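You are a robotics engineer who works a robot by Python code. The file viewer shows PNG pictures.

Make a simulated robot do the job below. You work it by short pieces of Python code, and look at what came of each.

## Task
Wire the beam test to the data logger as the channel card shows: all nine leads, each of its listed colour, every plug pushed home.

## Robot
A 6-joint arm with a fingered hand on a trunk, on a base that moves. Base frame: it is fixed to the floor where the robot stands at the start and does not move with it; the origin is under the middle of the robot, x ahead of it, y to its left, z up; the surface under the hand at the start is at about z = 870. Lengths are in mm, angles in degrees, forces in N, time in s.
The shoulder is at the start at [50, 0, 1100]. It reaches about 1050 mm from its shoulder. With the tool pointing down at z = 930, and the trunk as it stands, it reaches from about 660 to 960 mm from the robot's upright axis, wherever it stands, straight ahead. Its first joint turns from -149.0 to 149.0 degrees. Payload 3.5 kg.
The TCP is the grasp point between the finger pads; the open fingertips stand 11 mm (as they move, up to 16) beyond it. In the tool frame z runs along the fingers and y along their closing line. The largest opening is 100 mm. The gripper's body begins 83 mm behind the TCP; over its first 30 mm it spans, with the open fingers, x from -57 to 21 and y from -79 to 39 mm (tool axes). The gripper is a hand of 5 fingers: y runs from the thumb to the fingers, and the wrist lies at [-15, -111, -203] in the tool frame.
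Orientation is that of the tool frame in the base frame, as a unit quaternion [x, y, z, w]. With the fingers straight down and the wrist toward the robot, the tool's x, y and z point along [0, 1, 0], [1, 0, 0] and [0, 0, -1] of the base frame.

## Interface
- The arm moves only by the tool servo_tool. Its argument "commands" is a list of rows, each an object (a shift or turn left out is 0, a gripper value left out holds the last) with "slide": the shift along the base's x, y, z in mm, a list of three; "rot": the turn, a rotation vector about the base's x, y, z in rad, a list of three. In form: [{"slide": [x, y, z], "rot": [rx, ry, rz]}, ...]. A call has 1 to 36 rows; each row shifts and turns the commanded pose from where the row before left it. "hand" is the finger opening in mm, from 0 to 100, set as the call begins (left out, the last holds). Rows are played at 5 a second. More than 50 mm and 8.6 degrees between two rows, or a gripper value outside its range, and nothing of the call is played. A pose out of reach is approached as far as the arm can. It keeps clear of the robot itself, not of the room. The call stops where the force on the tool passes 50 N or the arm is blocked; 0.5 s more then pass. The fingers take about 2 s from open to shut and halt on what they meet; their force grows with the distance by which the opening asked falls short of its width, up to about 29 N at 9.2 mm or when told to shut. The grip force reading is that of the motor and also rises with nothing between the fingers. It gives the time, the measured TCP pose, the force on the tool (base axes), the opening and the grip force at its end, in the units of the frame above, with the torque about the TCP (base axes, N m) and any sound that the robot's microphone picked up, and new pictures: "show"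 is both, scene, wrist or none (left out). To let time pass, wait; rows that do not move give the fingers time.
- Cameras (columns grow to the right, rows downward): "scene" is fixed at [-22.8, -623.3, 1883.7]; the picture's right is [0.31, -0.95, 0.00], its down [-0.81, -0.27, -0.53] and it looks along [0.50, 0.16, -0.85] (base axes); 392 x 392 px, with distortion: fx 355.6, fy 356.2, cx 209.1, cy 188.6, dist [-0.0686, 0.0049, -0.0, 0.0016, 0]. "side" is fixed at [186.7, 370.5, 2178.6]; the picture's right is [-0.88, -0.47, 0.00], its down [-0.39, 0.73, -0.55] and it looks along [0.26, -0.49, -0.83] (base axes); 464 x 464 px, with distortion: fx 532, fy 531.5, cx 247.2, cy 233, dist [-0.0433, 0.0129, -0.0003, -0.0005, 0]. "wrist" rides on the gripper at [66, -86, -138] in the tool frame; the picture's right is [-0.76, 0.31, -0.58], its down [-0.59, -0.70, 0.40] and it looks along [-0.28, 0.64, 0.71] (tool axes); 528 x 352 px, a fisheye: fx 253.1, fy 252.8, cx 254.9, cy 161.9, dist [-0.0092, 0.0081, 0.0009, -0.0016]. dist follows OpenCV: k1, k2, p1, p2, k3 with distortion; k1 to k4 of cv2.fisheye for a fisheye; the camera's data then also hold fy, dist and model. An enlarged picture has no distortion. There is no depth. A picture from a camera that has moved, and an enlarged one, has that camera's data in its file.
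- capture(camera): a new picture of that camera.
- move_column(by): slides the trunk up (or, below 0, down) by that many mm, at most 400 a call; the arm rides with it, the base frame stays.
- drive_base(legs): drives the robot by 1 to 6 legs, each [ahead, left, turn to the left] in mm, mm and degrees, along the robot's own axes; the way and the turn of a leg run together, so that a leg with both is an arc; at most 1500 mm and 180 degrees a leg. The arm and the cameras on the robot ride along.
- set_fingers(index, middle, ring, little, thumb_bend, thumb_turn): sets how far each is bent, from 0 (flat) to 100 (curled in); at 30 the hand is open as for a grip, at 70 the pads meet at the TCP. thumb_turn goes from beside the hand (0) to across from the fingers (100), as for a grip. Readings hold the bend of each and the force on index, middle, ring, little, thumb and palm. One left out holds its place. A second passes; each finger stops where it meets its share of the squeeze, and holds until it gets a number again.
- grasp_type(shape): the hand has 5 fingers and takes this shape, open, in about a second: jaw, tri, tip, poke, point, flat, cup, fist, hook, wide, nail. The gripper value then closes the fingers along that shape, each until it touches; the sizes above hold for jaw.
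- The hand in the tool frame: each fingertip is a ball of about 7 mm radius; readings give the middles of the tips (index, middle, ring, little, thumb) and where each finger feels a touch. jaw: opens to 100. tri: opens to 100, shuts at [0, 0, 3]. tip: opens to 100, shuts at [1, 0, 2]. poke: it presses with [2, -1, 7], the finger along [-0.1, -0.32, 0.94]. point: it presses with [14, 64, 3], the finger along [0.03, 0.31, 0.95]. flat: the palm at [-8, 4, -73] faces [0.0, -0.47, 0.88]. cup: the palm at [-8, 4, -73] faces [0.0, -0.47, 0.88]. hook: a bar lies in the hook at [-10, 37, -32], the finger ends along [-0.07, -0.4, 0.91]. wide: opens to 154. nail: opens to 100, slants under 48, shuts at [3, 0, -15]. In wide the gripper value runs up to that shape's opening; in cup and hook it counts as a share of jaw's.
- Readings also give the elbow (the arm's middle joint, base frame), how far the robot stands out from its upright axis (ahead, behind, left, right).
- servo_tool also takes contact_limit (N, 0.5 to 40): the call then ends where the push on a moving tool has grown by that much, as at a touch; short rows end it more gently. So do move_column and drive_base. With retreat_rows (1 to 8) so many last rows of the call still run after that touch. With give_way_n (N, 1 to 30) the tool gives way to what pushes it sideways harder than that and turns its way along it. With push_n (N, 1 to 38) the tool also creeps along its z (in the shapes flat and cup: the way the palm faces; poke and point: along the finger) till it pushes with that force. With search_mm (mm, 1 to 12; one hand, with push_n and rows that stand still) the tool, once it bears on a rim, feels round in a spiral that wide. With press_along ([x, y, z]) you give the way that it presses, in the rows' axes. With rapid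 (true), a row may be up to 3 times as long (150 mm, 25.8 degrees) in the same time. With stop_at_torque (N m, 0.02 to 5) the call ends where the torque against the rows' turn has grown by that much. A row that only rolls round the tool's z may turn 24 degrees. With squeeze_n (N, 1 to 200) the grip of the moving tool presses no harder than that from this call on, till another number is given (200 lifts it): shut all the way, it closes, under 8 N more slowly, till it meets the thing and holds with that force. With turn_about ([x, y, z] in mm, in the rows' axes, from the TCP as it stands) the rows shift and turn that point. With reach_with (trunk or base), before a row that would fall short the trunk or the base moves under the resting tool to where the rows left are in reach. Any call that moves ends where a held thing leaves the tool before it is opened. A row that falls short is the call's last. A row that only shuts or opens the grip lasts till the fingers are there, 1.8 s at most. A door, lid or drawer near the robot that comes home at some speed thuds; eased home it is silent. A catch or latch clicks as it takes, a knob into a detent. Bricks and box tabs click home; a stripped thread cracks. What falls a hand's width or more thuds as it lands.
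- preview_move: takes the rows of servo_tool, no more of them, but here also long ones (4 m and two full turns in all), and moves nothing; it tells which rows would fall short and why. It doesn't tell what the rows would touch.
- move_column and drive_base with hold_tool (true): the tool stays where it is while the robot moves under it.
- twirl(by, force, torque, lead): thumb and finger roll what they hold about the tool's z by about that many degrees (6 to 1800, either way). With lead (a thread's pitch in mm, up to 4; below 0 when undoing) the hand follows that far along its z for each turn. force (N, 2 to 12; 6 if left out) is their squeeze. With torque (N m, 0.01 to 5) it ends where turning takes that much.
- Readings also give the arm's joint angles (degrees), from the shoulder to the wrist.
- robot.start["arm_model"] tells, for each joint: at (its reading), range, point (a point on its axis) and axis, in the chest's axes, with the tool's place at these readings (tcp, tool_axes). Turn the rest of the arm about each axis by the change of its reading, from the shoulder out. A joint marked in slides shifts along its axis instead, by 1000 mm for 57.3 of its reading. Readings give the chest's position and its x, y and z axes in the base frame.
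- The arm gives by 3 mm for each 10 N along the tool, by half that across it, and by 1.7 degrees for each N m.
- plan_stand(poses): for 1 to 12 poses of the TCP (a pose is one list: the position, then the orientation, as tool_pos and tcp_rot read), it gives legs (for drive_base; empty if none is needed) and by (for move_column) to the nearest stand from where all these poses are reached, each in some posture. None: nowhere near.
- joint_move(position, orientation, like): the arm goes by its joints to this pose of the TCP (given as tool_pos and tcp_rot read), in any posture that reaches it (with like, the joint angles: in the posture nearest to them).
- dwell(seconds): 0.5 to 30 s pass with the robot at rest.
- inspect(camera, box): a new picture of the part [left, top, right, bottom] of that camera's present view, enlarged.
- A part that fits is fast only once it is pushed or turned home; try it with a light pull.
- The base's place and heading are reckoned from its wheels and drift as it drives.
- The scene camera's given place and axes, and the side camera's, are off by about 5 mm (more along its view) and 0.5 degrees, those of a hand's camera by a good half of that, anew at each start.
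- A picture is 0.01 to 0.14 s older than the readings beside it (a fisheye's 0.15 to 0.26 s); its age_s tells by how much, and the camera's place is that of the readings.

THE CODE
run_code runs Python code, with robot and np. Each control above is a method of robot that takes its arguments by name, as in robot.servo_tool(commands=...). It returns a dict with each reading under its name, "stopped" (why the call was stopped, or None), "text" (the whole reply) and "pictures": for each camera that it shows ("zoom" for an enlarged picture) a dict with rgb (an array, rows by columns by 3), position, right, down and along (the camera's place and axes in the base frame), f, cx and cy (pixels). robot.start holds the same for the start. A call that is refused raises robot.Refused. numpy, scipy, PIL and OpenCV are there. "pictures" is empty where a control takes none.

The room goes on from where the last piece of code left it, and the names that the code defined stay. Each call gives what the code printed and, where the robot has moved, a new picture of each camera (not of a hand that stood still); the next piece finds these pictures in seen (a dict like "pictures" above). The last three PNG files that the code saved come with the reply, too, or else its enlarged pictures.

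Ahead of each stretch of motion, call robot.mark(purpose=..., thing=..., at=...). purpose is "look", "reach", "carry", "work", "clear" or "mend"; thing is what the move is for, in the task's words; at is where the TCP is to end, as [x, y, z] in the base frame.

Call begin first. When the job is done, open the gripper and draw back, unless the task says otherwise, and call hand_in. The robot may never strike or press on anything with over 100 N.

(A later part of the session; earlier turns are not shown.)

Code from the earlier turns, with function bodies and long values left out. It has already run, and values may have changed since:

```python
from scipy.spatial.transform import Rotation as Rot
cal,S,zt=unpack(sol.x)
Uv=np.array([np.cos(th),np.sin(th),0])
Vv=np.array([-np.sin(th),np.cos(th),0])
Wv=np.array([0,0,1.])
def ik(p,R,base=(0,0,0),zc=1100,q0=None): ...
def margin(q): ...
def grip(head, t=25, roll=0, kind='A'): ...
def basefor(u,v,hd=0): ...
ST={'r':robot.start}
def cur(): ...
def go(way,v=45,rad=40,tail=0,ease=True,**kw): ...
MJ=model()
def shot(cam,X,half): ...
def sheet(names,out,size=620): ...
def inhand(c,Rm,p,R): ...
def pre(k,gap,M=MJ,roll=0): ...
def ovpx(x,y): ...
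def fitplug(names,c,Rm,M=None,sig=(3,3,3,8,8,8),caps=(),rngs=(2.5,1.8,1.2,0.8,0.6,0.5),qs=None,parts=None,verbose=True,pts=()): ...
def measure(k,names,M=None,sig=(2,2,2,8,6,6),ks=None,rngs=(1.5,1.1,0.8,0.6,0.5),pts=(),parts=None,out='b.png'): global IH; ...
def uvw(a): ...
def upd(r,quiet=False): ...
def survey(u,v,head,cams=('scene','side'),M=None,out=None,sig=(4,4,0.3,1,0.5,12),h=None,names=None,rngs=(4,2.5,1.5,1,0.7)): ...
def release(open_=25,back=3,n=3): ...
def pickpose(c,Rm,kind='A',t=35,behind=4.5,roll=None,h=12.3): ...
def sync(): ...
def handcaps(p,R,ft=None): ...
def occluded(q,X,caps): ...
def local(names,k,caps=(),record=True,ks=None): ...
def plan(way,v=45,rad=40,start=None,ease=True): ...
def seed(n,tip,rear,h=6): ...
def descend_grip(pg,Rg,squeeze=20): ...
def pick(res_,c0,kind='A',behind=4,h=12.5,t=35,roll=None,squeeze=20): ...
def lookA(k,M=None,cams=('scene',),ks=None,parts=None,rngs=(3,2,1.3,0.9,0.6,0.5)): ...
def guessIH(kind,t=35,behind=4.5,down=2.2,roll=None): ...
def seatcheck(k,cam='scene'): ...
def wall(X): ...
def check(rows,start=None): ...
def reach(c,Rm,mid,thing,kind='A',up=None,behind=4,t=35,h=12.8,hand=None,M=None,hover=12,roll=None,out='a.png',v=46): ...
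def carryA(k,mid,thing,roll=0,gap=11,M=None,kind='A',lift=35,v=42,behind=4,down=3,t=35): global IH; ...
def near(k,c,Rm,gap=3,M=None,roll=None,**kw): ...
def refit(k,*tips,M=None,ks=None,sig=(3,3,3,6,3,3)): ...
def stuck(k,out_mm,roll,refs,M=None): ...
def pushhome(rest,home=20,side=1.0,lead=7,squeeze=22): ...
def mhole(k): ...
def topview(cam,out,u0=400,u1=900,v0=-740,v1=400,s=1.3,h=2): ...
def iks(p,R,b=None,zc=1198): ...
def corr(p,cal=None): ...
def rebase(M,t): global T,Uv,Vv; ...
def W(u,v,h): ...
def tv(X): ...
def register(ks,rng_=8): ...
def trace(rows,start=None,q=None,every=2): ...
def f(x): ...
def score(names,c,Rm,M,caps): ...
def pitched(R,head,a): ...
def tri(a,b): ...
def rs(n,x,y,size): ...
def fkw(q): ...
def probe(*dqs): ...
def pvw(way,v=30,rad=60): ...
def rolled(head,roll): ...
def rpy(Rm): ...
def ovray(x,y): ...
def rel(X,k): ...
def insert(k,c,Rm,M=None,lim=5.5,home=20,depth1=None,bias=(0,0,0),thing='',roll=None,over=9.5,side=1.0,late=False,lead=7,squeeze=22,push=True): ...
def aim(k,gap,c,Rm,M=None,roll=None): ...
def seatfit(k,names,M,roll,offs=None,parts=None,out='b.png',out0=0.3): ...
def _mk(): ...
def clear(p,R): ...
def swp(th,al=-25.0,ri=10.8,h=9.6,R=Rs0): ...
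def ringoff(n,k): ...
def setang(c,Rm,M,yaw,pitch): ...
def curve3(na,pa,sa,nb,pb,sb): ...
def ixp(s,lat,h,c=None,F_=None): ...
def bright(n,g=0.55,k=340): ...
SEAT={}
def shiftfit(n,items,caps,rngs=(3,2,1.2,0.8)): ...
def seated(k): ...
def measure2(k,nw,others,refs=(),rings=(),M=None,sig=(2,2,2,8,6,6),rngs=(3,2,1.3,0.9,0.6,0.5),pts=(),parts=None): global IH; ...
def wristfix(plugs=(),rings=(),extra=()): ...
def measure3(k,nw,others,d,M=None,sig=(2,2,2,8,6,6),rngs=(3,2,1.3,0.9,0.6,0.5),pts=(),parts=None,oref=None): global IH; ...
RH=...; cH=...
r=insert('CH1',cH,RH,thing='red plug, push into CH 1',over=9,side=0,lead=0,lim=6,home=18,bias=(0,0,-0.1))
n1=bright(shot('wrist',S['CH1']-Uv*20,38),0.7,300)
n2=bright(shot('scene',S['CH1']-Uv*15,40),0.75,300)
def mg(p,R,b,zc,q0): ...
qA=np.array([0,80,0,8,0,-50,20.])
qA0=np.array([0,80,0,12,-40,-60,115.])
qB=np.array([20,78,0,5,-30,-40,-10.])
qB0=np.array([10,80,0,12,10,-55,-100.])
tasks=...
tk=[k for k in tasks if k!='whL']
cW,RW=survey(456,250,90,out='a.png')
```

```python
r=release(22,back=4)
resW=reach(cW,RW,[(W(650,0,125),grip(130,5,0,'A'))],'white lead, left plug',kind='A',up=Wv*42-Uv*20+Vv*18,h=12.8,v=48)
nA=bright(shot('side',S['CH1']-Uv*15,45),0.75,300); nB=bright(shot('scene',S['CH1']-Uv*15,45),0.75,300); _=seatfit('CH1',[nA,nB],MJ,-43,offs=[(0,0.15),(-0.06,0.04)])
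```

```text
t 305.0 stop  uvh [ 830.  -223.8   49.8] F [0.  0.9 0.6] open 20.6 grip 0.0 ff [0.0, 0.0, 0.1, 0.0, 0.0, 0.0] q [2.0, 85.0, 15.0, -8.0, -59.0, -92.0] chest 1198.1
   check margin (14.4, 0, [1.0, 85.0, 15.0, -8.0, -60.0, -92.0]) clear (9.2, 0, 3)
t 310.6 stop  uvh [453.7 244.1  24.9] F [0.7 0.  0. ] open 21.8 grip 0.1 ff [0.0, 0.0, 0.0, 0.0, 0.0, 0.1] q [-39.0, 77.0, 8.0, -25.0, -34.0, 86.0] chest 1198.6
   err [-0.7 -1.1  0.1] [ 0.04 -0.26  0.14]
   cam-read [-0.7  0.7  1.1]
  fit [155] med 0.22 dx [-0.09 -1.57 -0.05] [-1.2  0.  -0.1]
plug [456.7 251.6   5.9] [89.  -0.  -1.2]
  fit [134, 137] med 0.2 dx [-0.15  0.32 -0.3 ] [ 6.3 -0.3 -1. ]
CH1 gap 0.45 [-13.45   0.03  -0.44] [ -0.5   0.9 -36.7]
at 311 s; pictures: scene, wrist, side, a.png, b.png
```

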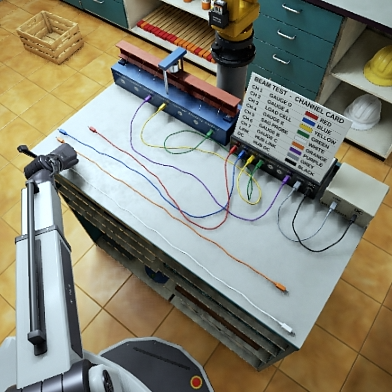

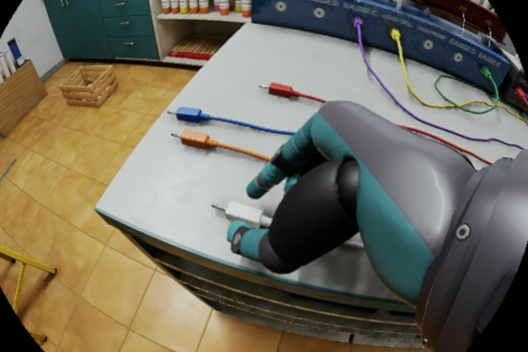

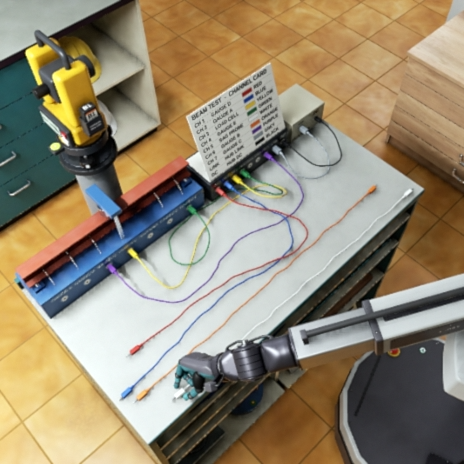

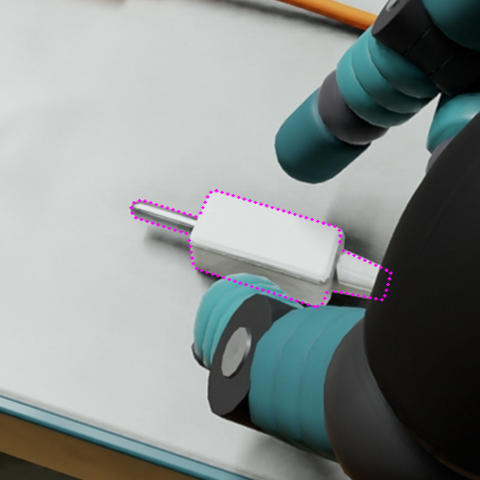

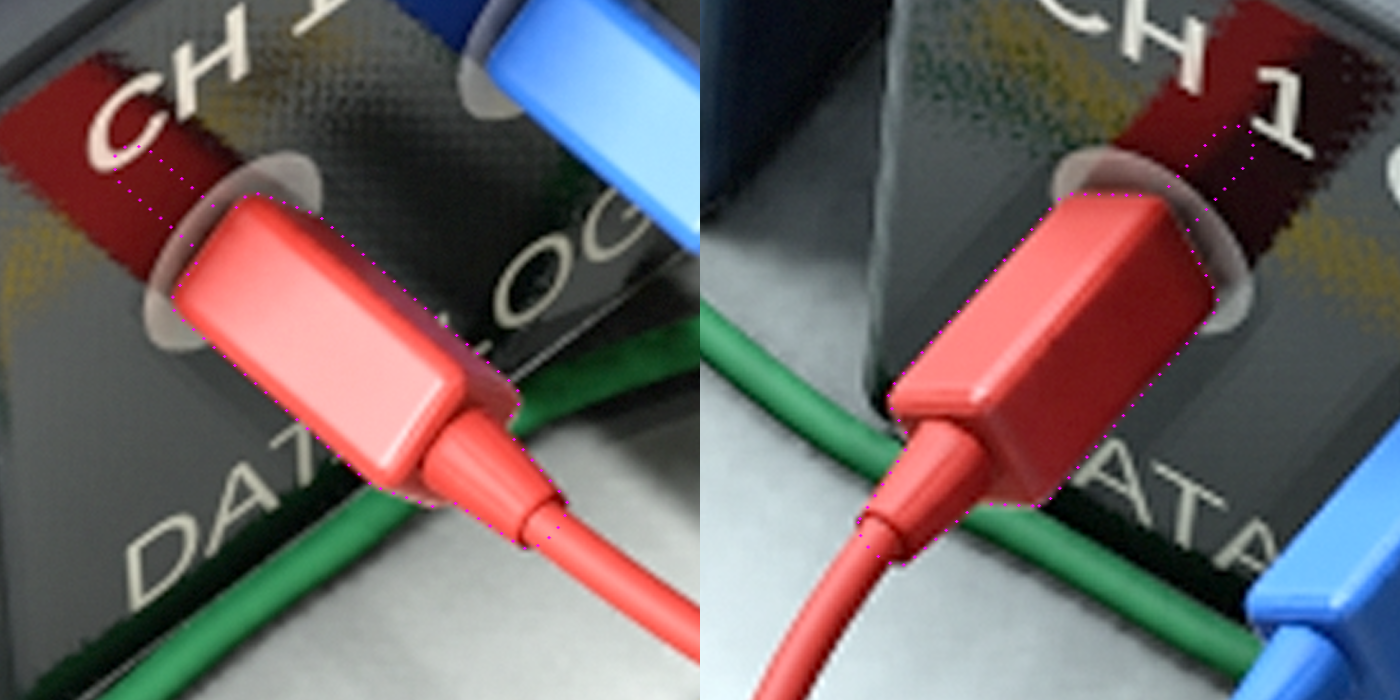

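```python
SEAT['CH1']=(MJ,-37)
ok=pick(resW,cW,'A',behind=4,h=12.5,squeeze=20); print(ok)
if ok:
    p,R=cur(); Pm,Rm_=W(700,30,125),grip(8,35,5,'A')
    way=[(p+[0,0,45],R),(W(560,175,150),grip(55,35,3,'A')),(Pm,Rm_)]
    m,cl=check(plan(way,44,50)); b4=basefor(62,-140); print(b4,mg(Pm,Rm_,b4,1198,qA0))
    if m>1 and cl>3:
        robot.mark(purpose='carry',thing='white lead, left plug, to SAG PROBE',at=(S['SAG']-Uv*42).tolist())
        r=go(way,v=44,rad=50,tail=1); print(r['fingertips'][0],r['fingertips'][4]); print(r['text'])
```

```text
t 311.6 stop  uvh [457.3 245.5  12.8] F [ 0.1 -0.4  0.2] open 21.8 grip 0.1 ff [0.0, 0.0, 0.0, 0.0, 0.1, 0.0] q [-39.0, 76.0, 9.0, -26.0, -34.0, 88.0] chest 1198.6
   err [ 1.8  0.4 -0.3] [-0.06 -0.2  -0.24]
t 313.3 stop  uvh [457.3 245.4  12.9] F [ 0.1 -0.7  0.4] open 5.5 grip 20.2 ff [17.8, 0.0, 0.1, 0.0, 17.9, 0.1] q [-39.0, 76.0, 9.0, -26.0, -34.0, 88.0] chest 1198.6
[[1.4, 7.0, 3.6], None, None, None, [0.4, -5.1, 2.3]] [1.8, 11.1, 2.6] [0.1, -9.0, 2.7]
True
   check margin (14.1, 15, [-26.0, 87.0, 15.0, -45.0, -84.0, 142.0]) clear (28.7, 0, 3)
(np.float64(-36.469970493151806), np.float64(-153.10702665511818), 0) (np.float64(15.371842906802355), array([ -8.78,  86.26,   0.  ,   4.4 , -43.97, -72.15, 130.72]))
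t 316.9 stop  uvh [699.5  30.8 127.1] F [ 0.  -0.7 -0.1] open 5.5 grip 19.9 ff [18.4, 0.1, 0.1, 0.0, 18.4, 0.0] q [-25.0, 87.0, 15.0, -45.0, -84.0, 142.0] chest 1198.6
   err [-0.5  0.8  2.1] [ 0.13 -0.22  0.21]
[1.8, 11.1, 2.6] [1.8, -11.2, 1.7]
time_s: 316.9
tool_pos: [673.2, -185.6, 997.1]
tcp_rot: [0.948, -0.093, 0.305, -0.017]
force: [-0.2, -0.7, -0.1]
moment: [0.0, 0.03, 0.01]
opening: 5.5
gripper_force: 19.9
shape: tip
bend: [67.0, 100.0, 100.0, 100.0, 68.0, 100.0]
finger forces: [18.4, 0.1, 0.1, 0.0, 18.4, 0.0]
fingertips: [[1.8, 11.1, 2.6], [-7.5, -15.5, -49.1], [-22.2, -19.4, -55.2], [-32.5, -16.9, -64.0], [1.8, -11.2, 1.7]]
touch: [[2.2, 6.8, 3.5], -, -, -, [1.9, -5.2, 1.8]]
joint angles: [-25.1, 87.3, 0.0, 14.8, -45.2, -84.2, 142.1]
elbow: [473.5, -115.8, 1167.6]
joints allow a turn about the tool's z of: [40.0, -110.0]
trunk travel left (down, up): [-693.0, 17.0]
robot x, y, heading: [-153.8, -383.6, 0.1]
stands out: [845.0, 339.0, 379.0, 315.0]
chest position: [-155.7, -384.1, 1198.6]
chest axes: [[1.0, 0.0031, 0.0004], [-0.0031, 1.0, -0.0013], [-0.0004, 0.0013, 1.0]]
at 317 s; pictures: scene, wrist, side
```

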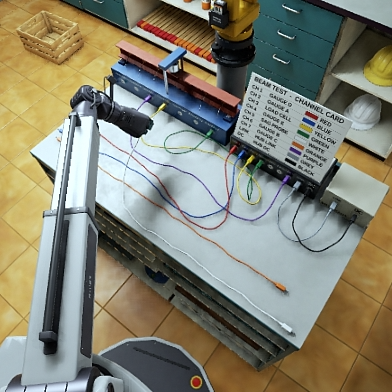

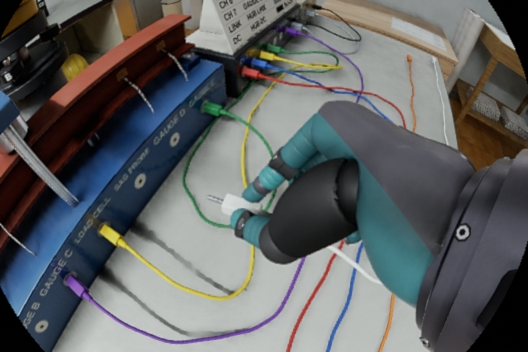

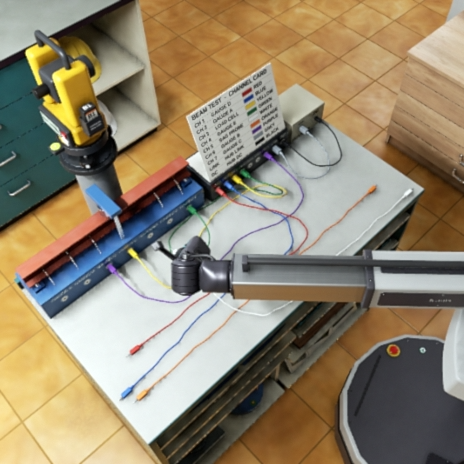

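```python
ch=np.array(ST['r']['chest position']); dxy=np.array(b4[:2])-ch[:2]; a=np.radians(0.15); leg=[float(dxy[0]*np.cos(a)+dxy[1]*np.sin(a)),float(-dxy[0]*np.sin(a)+dxy[1]*np.cos(a)),0]
robot.mark(purpose='carry',thing='white lead, left plug, to SAG PROBE (base moves to bring the rig in reach)',at=cur()[0].tolist())
r=upd(robot.drive_base(legs=[leg],hold_tool=True)); print(r['text'][-420:]); sync()
M_,t_=register(['SAG','D','B'])
```

```text
t 323.0 stop  uvh [700.   30.6 126.4] F [ 0.6 -0.4 -0.2] open 7.6 grip 20.1 ff [18.3, 0.1, 0.1, 0.0, 18.4, 0.0] q [-9.0, 86.0, 4.0, -44.0, -72.0, 131.0] chest 1198.1
-64.0], [-0.7, -8.3, 2.0]]
touch: [[1.8, 6.8, 2.5], -, -, -, [-0.2, -5.2, 2.1]]
joint angles: [-8.7, 86.3, 0.0, 4.3, -43.9, -72.3, 131.1]
elbow: [465.6, -84.9, 1170.6]
trunk travel left (down, up): [-693.0, 17.0]
robot x, y, heading: [-38.2, -159.1, 0.2]
stands out: [723.0, 320.0, 310.0, 310.0]
chest position: [-35.9, -155.2, 1198.1]
chest axes: [[1.0, 0.0049, 0.0003], [-0.0049, 1.0, -0.0009], [-0.0003, 0.0009, 1.0]]
   cam-read [0.  1.  0.9]
SAG [-0.68 -1.44] 72 1.2
D [-0.64 -1.44] 72 0.81
B [-0.84 -1.7 ] 72 0.62
shift uv [ 1.26 -0.75  0.  ] rot -0.08 z 0.81 cost 0.6
at 323 s; pictures: scene, wrist, side, 1085_zoom.png, 1087_zoom.png, 1089_zoom.png
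```

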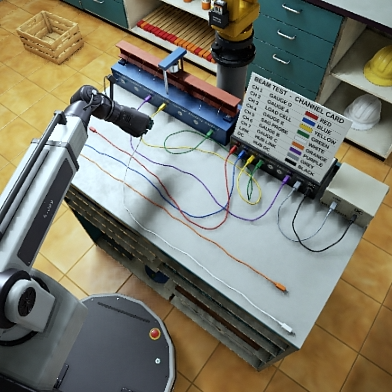

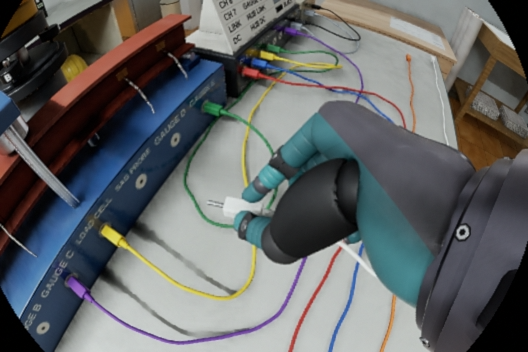

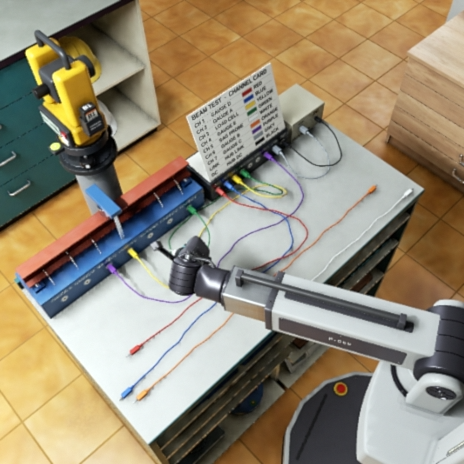

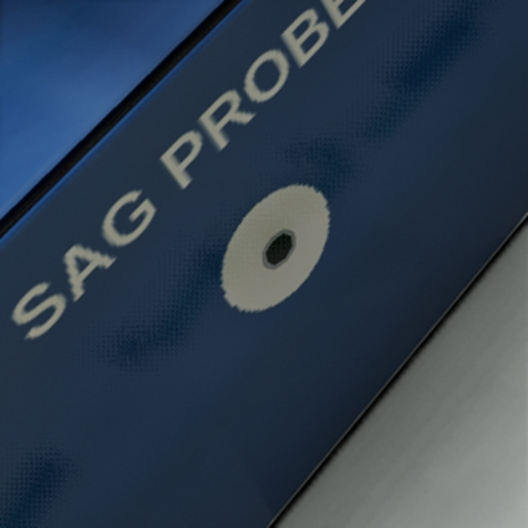

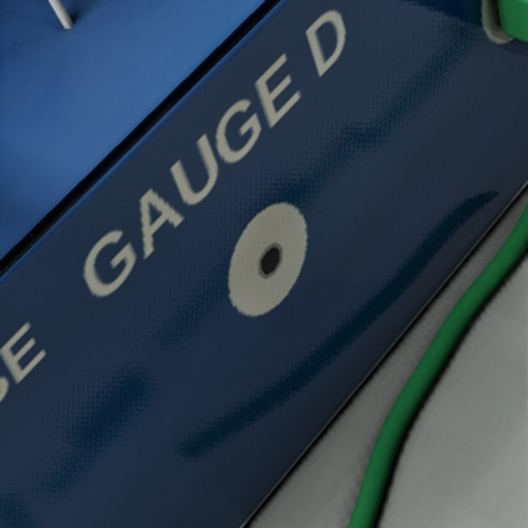

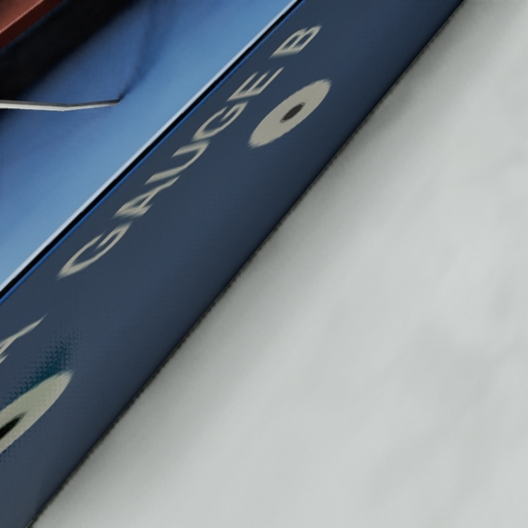

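```python
rebase(M_,t_); BASE=(-35.9,-155.2,0.25)
p,R=cur(); IH=guessIH('A',t=35,behind=4,down=3)
n1=shot('wrist',p+R@IH[0],40); cH,RH,_=fitplug([n1],p+R@IH[0],R@IH[1],sig=(2,2,2,6,6,6),rngs=(3,2,1.2,0.8,0.6),caps=handcaps(p,R)); IH=inhand(cH,RH,p,R); print(IH[0],rpy(RH))
pe,Re=pre('SAG',11,roll=-18)
way=[(pe-Uv*22+[0,0,12],Re),(pe,Re)]
m,cl=check(plan(way+[(pe+Uv*30,Re)],36,50)); print(clear(pe+Uv*30,pitched(Re,0,-7)))
if m>1 and cl>3:
    robot.mark(purpose='carry',thing='white lead, left plug, to SAG PROBE',at=pe.tolist())
    r=go(way,v=36,rad=40,tail=1); print(r['fingertips'][0],r['fingertips'][4]); sync()
    cH,RH=lookA('SAG')
```

```text
fit [120] med 0.2 dx [ 0.58  0.78 -0.96] [-9.6 -2.3  6.7]
[2.02 0.83 8.2 ] [14.8  2.1 -7.5]
   check margin (14.1, 8, [-7.0, 80.0, 15.0, -54.0, -82.0, 141.0]) clear (1.2, 8, 0)
[-5, 31, 74, 64, 20, 21, 35, 87, 45, 62, 79]
at 323 s; pictures: 1092_zoom.png
```

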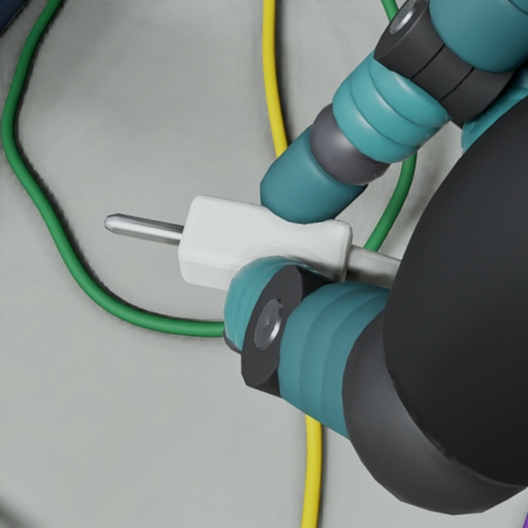

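```python
pe,Re=pre('SAG',11,roll=-33)
way=[(pe-Uv*22+[0,0,12],Re),(pe,Re)]
m,cl=check(plan(way+[(pe+Uv*30,Re)],36,50))
def leaded(R,deg=7):
    a=np.cross(Uv,R[:,1]); return Rot.from_rotvec(a/np.linalg.norm(a)*np.radians(deg)).as_matrix()@R
print(clear(pe+Uv*30,leaded(Re)),iks(pe+Uv*30,leaded(Re))[:1])
if m>1 and cl>3 and min(clear(pe+Uv*30,leaded(Re)))>3:
    robot.mark(purpose='carry',thing='white lead, left plug, to SAG PROBE',at=pe.tolist())
    r=go(way,v=36,rad=40,tail=1); print(r['fingertips'][0],r['fingertips'][4]); sync()
    cH,RH=lookA('SAG')
```

```text
check margin (9.4, 10, [-9.0, 77.0, 16.0, -66.0, -89.0, 141.0]) clear (24.2, 10, 4)
[26, 39, 74, 54, 28, 25, 38, 83, 48, 65, 72] [([-10.0, 77.0, 17.0, -66.0, -94.0, 145.0], 5.3)]
t 325.5 stop  uvh [805.   28.   47.5] F [ 0.4 -0.6 -0.3] open 7.0 grip 20.3 ff [17.4, 0.1, 0.0, 0.0, 17.4, 0.0] q [-10.0, 76.0, 15.0, -66.0, -89.0, 142.0] chest 1198.1
   err [ 1.2 -0.5 -2.6] [-0.43 -0.08 -0.08]
[1.7, 12.4, 3.2] [1.7, -8.6, 2.0]
   cam-read [ 0.2 -1.2 -0.2]
  ring wr292 SAG [-1.51  0.24] dr 0.22 72 0.73
  ring sc293 SAG [0.08 0.09] dr 0.22 72 0.13
  fit [110, 104] med 0.22 dx [-0.67 -1.42  1.41] [  6.3   1.3 -10.5]
tip - socket [-10.81  -6.81   1.06] yaw/pitch/roll [ -9.9   4.  -26.6] in hand [2.5 2.  6.5] [25.   3.7 21.3]
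at 326 s; pictures: scene, wrist, side, b.png
```

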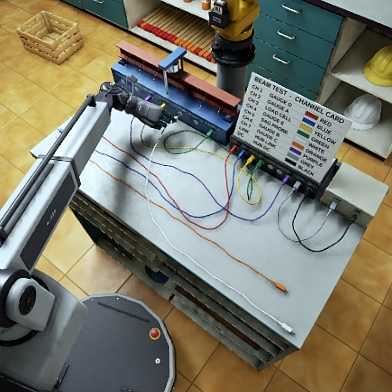

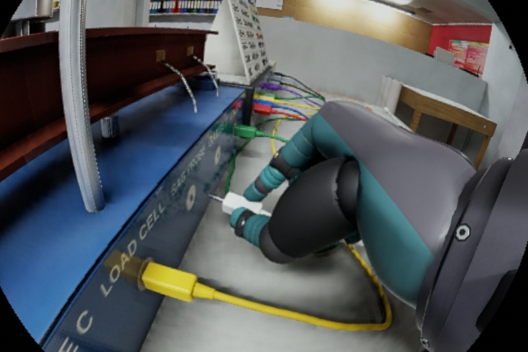

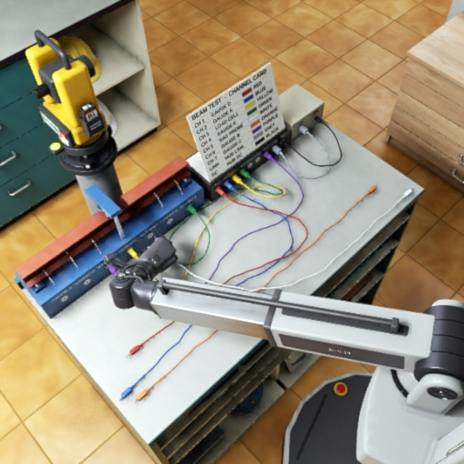

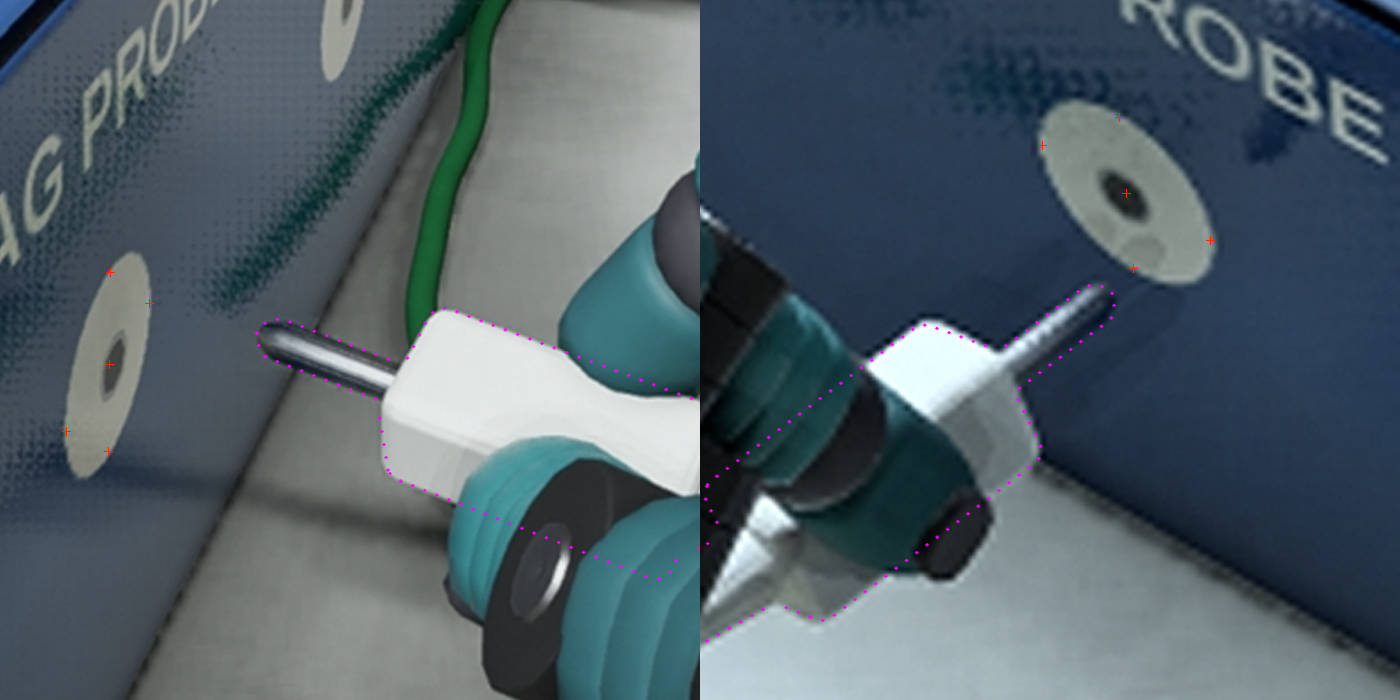

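```python
near('SAG',cH,RH,gap=3.5)
cH,RH=lookA('SAG')
```

```text
t 327.4 stop  uvh [809.5  29.3  48.9] F [-0.1 -0.9 -0.7] open 7.0 grip 19.9 ff [17.2, 0.0, 0.1, 0.0, 17.3, 0.1] q [-10.0, 77.0, 14.0, -66.0, -81.0, 134.0] chest 1198.1
   err [-2.1  1.4  0.3] [ 0.49 -0.15 -0.03]
[1.7, 12.4, 3.2] [0.7, -8.7, 2.1]
   cam-read [-0.5  2.1  0.9]
  ring wr294 SAG [0.43 1.25] dr 0.31 72 0.47
  ring sc295 SAG [0.06 0.08] dr 0.23 69 0.09
  fit [108, 97] med 0.22 dx [ 2.64 -0.98 -2.45] [3.  0.5 1.8]
tip - socket [-3.54  2.22 -1.15] yaw/pitch/roll [  1.4  -1.2 -23.5] in hand [3.4 3.4 9.8] [25.8  4.3 24.9]
at 328 s; pictures: scene, wrist, side, b.png
```

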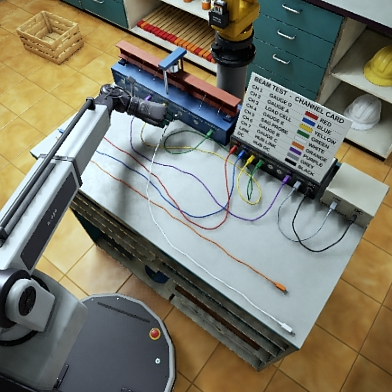

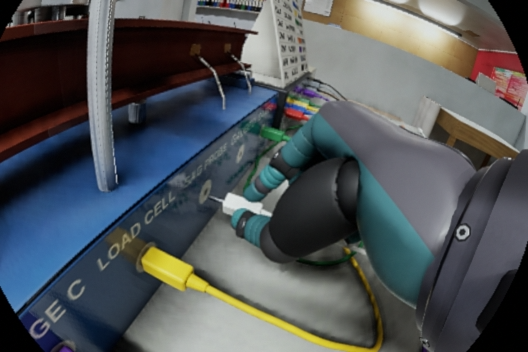

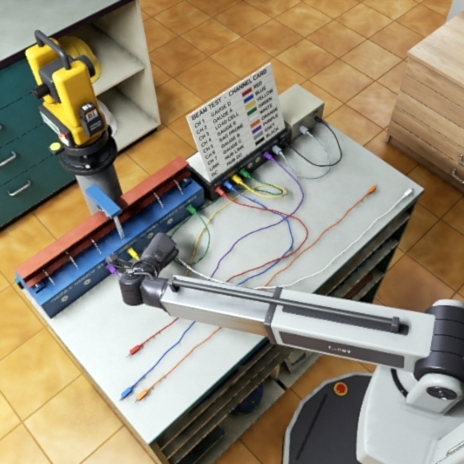

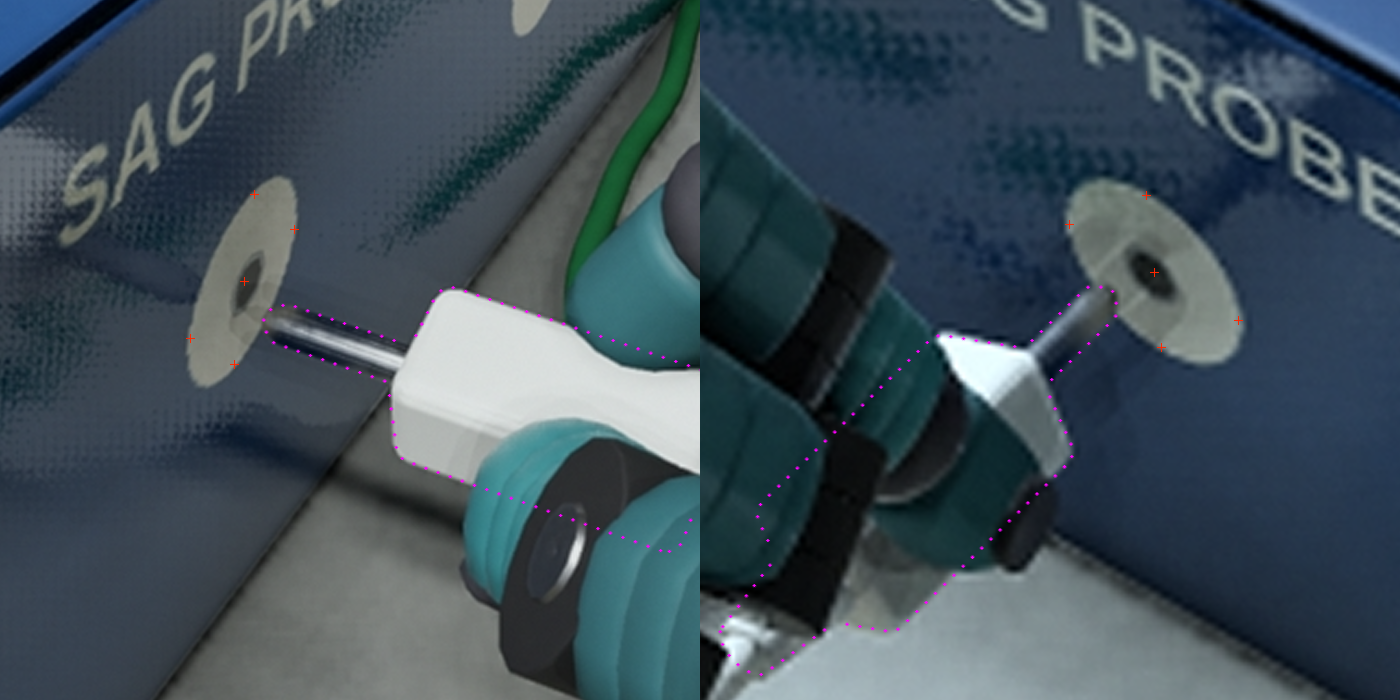

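```python
r=insert('SAG',cH,RH,thing='white plug, push into SAG PROBE',side=2.0,over=10.5)
print(r.get('touch')); mhole('SAG'); _=seatcheck('SAG')
```

```text
t 329.6 stop stopped in row 7: the force on the tool changed by as much a uvh [816.   28.4  51.3] F [-3.1 -0.5  0.5] open 7.4 grip 20.1 ff [18.8, 0.0, 0.0, 0.0, 18.8, 0.0] q [-9.0, 77.0, 14.0, -67.0, -82.0, 135.0] chest 1198.1
[2.3, 12.3, 2.7] [-1.8, -8.5, 2.7]
NOT IN
[[0.6, 8.0, 3.4], None, None, None, [-1.5, -3.6, 2.4]]
   F [-3.1 -0.5  0.5] M at hole [-11. -16.   8.]
   cam-read [-0.8 -0.6  0.4]
at 330 s; pictures: scene, wrist, side, a.png
```

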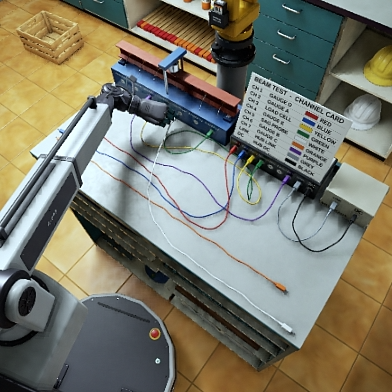

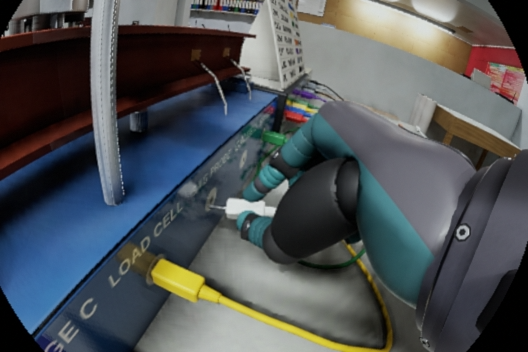

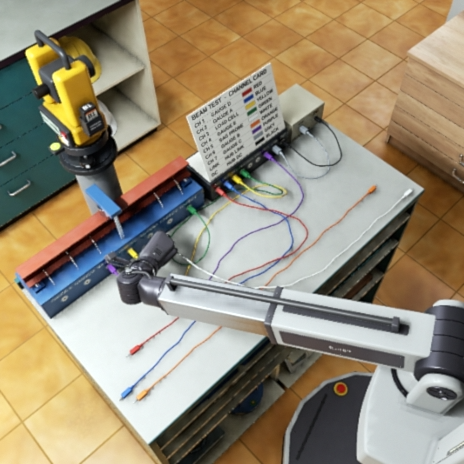

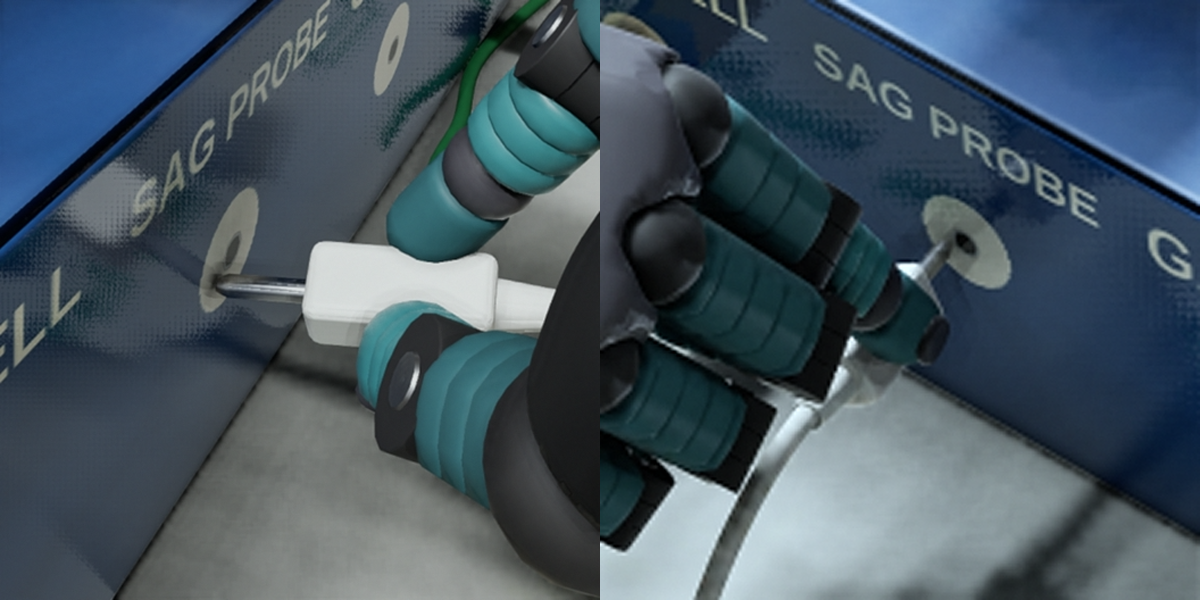

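```python
p,R=cur(); robot.mark(purpose='mend',thing='white plug at SAG PROBE, pin missed the hole',at=(p-Uv*6).tolist())
r=upd(robot.servo_tool(commands=[{'slide':uvw([-3,0,0])},{'slide':uvw([-3,0,0])},{'slide':[0,0,0]},{'slide':[0,0,0]}],squeeze_n=13)); print(r['fingertips'][0],r['fingertips'][4]); sync()
IH=(IH[0],IH[1]@Rot.from_euler('z',6,degrees=True).as_matrix())
cH,RH=lookA('SAG',rngs=(4,3,2,1.3,0.9,0.6,0.5))
```

```text
t 330.9 stop  uvh [810.   28.3  50.6] F [ 0.  -0.1  0.1] open 8.8 grip 12.6 ff [13.0, 0.0, 0.0, 0.0, 13.1, 0.1] q [-10.0, 77.0, 14.0, -67.0, -82.0, 135.0] chest 1198.1
[9.2, 10.2, 2.9] [0.6, -9.9, 1.3]
   cam-read [-0.2  1.3  0.1]
  ring wr298 SAG [0.7  0.53] dr 0.21 68 0.56
  ring sc299 SAG [0.08 0.09] dr 0.21 72 0.07
  fit [58, 63] med 0.4 dx [2.15 1.4  2.7 ] [ 5.2 -0.7  3. ]
tip - socket [-1.05  6.26  1.13] yaw/pitch/roll [  8.9  -2.7 -18.4] in hand [6.5 1.7 8.8] [28.9 -1.7 23.6]
at 331 s; pictures: scene, wrist, side, b.png
```

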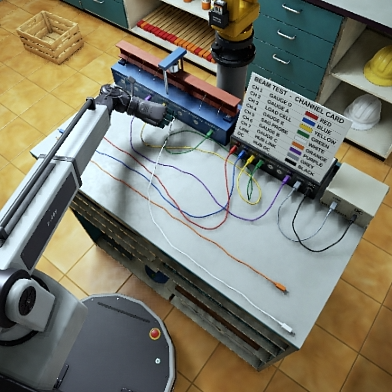

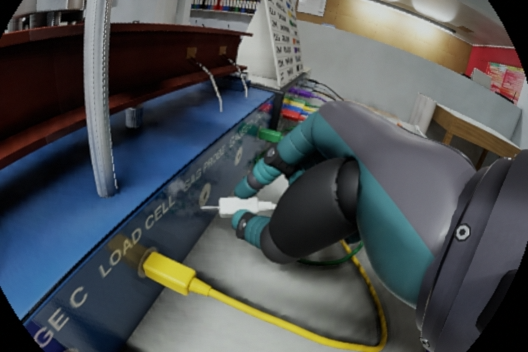

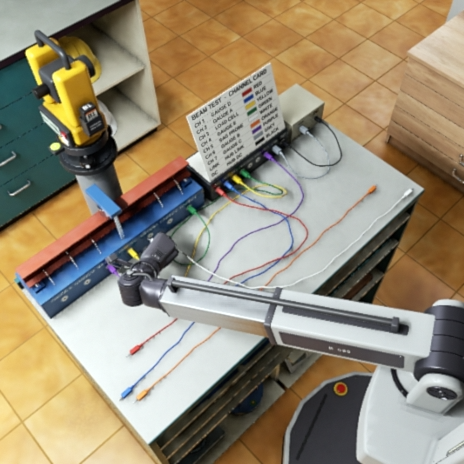

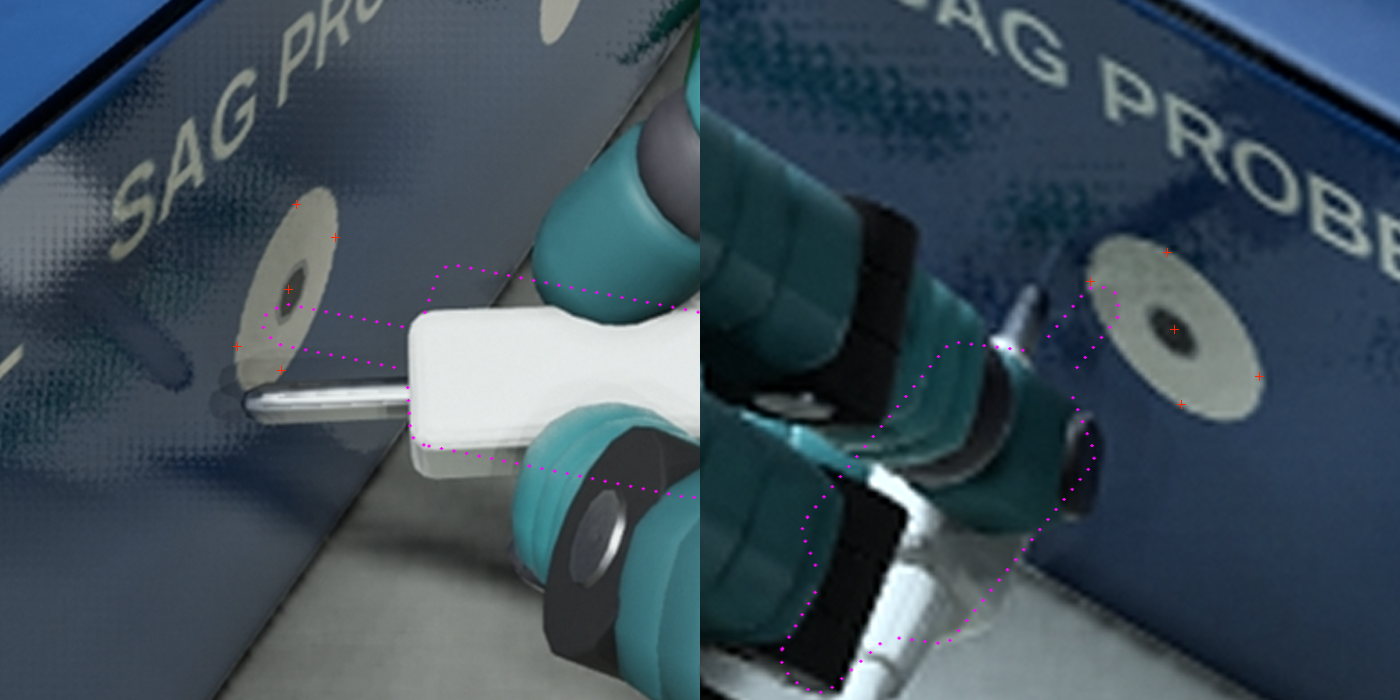

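```python
r=upd(robot.servo_tool(commands=[{'slide':uvw([-2.5,0,0])},{'slide':uvw([-1.5,0,0])},{'slide':[0,0,0]},{'slide':[0,0,0]}],squeeze_n=7.5)); print(r['fingertips'][0],r['fingertips'][4],r.get('touch'),r['bend']); sync()
_=seatcheck('SAG')
```

```text
t 331.8 stop  uvh [806.4  28.3  49.9] F [0.1 0.  0.2] open 16.4 grip 7.9 ff [6.6, 0.1, 0.1, 0.0, 6.6, 0.0] q [-10.0, 77.0, 14.0, -67.0, -82.0, 136.0] chest 1198.1
[1.4, 11.8, 3.3] [3.8, -10.3, 2.5] [[1.8, 8.4, 2.7], None, None, None, [3.0, -4.0, 2.9]] [67.0, 100.0, 100.0, 100.0, 68.0, 100.0]
   cam-read [-0.1  2.  -0.1]
   cam-read [-0.1  2.  -0.1]
at 332 s; pictures: scene, wrist, side, a.png
```

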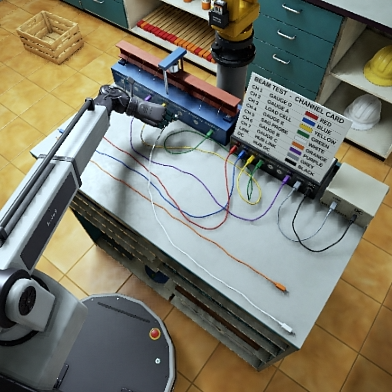

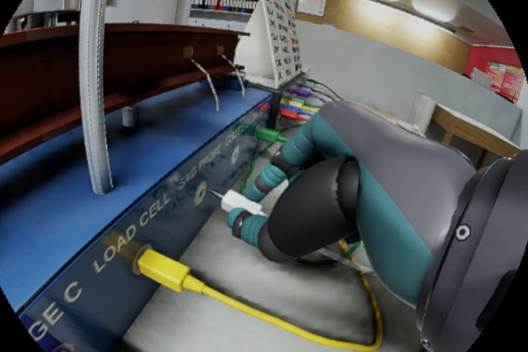

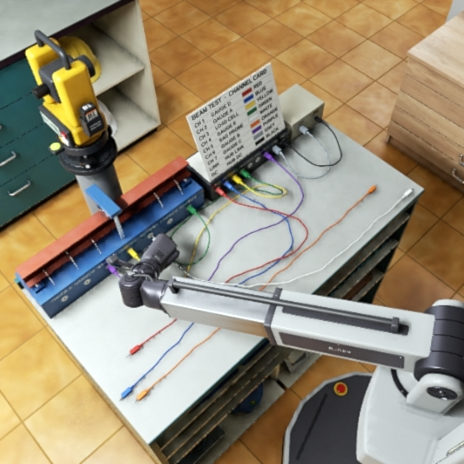

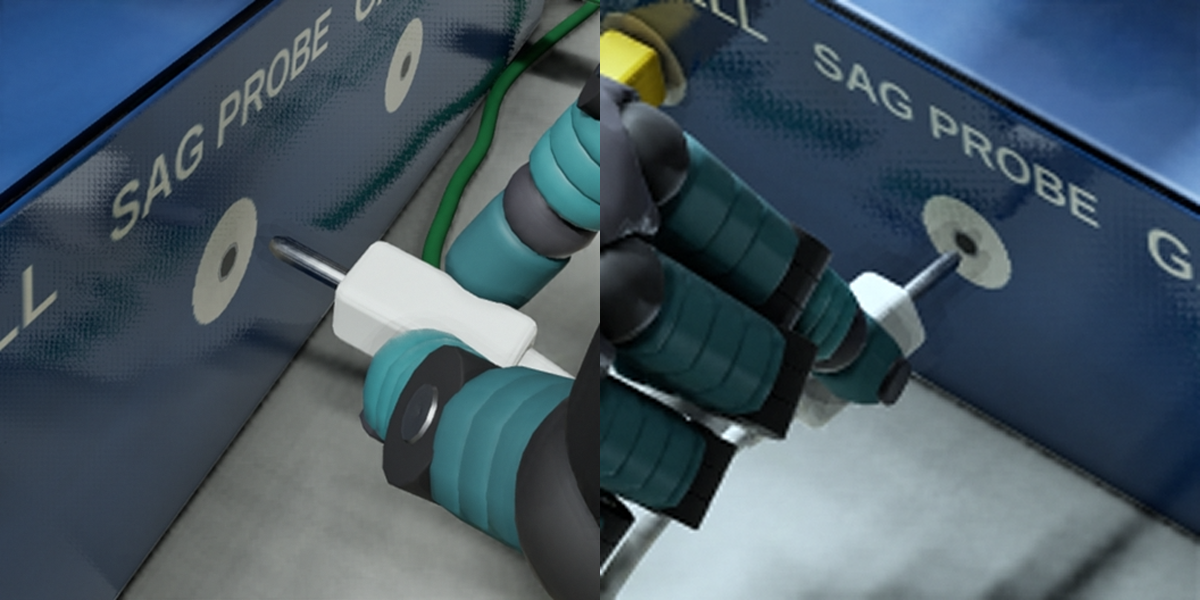

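```python
p,R=cur(); IH=guessIH('A',t=35,behind=4,down=3); IH=(IH[0],IH[1]@Rot.from_euler('z',-10,degrees=True).as_matrix())
cH,RH=lookA('SAG',rngs=(4,3,2,1.3,0.9,0.6,0.5))
```

```text
ring wr302 SAG [0.22 1.59] dr 0.29 72 0.61
  ring sc303 SAG [0.05 0.08] dr 0.23 70 0.13
  fit [100, 100] med 0.24 dx [ 1.76 -2.35 -0.7 ] [ 2.9 -2.2 -1.3]
tip - socket [-5.75 -3.    3.66] yaw/pitch/roll [ -7.9   5.  -20.6] in hand [4.9 3.6 8.9] [27.3  8.8 23. ]
at 332 s; pictures: b.png
```

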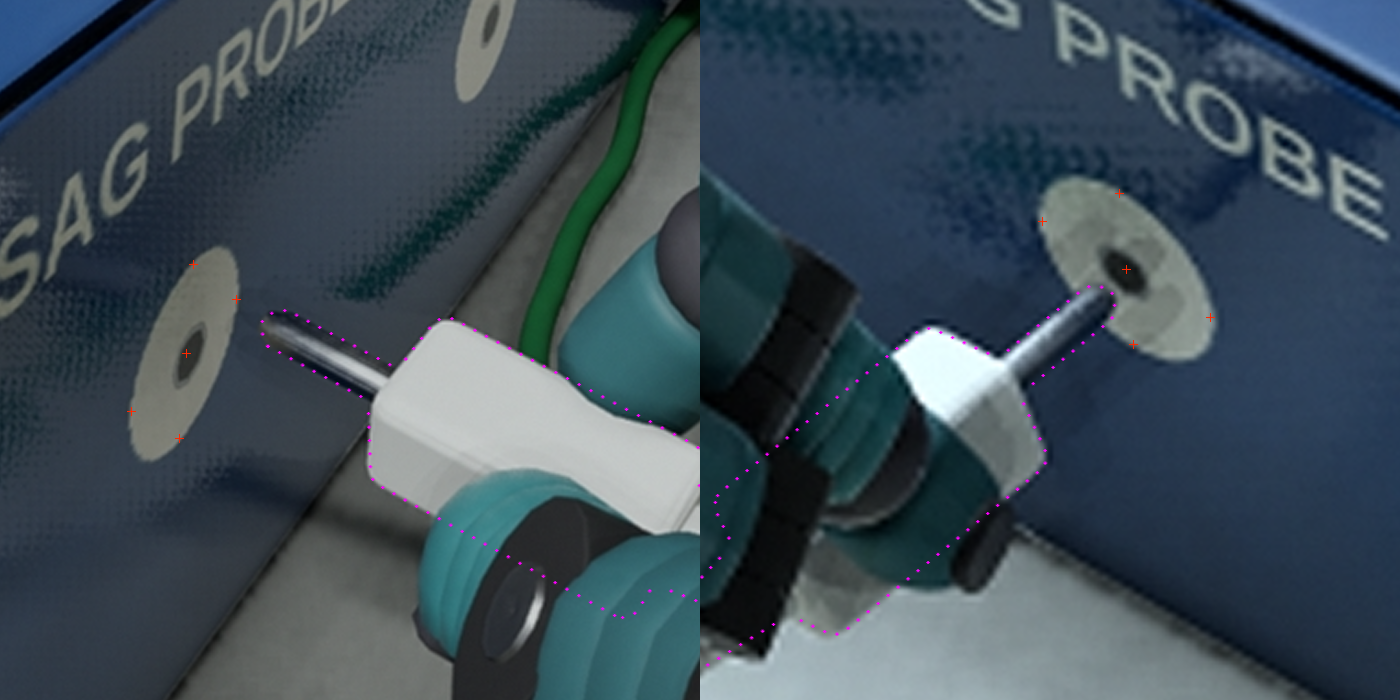

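```python
c2,R2=setang(cH,RH,MJ,-5.5,3.5)
near('SAG',c2,R2,gap=2.8)
cH,RH=lookA('SAG',rngs=(4,3,2,1.3,0.9,0.6,0.5))
```

```text
t 333.5 stop  uvh [808.6  26.5  48.3] F [ 0.3 -0.2 -0.6] open 7.4 grip 7.2 ff [6.9, 0.0, 0.1, 0.0, 7.0, 0.0] q [-9.0, 77.0, 13.0, -66.0, -77.0, 130.0] chest 1198.1
   err [-0.1 -3.4 -0.1] [-0.05 -0.1   0.11]
[1.4, 11.8, 3.3] [1.0, -10.8, 3.0]
   cam-read [-1.5  1.2 -0.2]
  ring wr304 SAG [1.36 1.08] dr 0.2 72 0.66
  ring sc305 SAG [0.07 0.08] dr 0.22 72 0.08
  fit [115, 72] med 0.26 dx [-1.    2.12 -0.4 ] [-4.3  0.1  9.9]
tip - socket [-5.55  3.96 -3.35] yaw/pitch/roll [  6.6  -2.6 -25.2] in hand [4.2 1.3 8.9] [26.9  1.9 23.5]
at 334 s; pictures: scene, wrist, side, b.png
```

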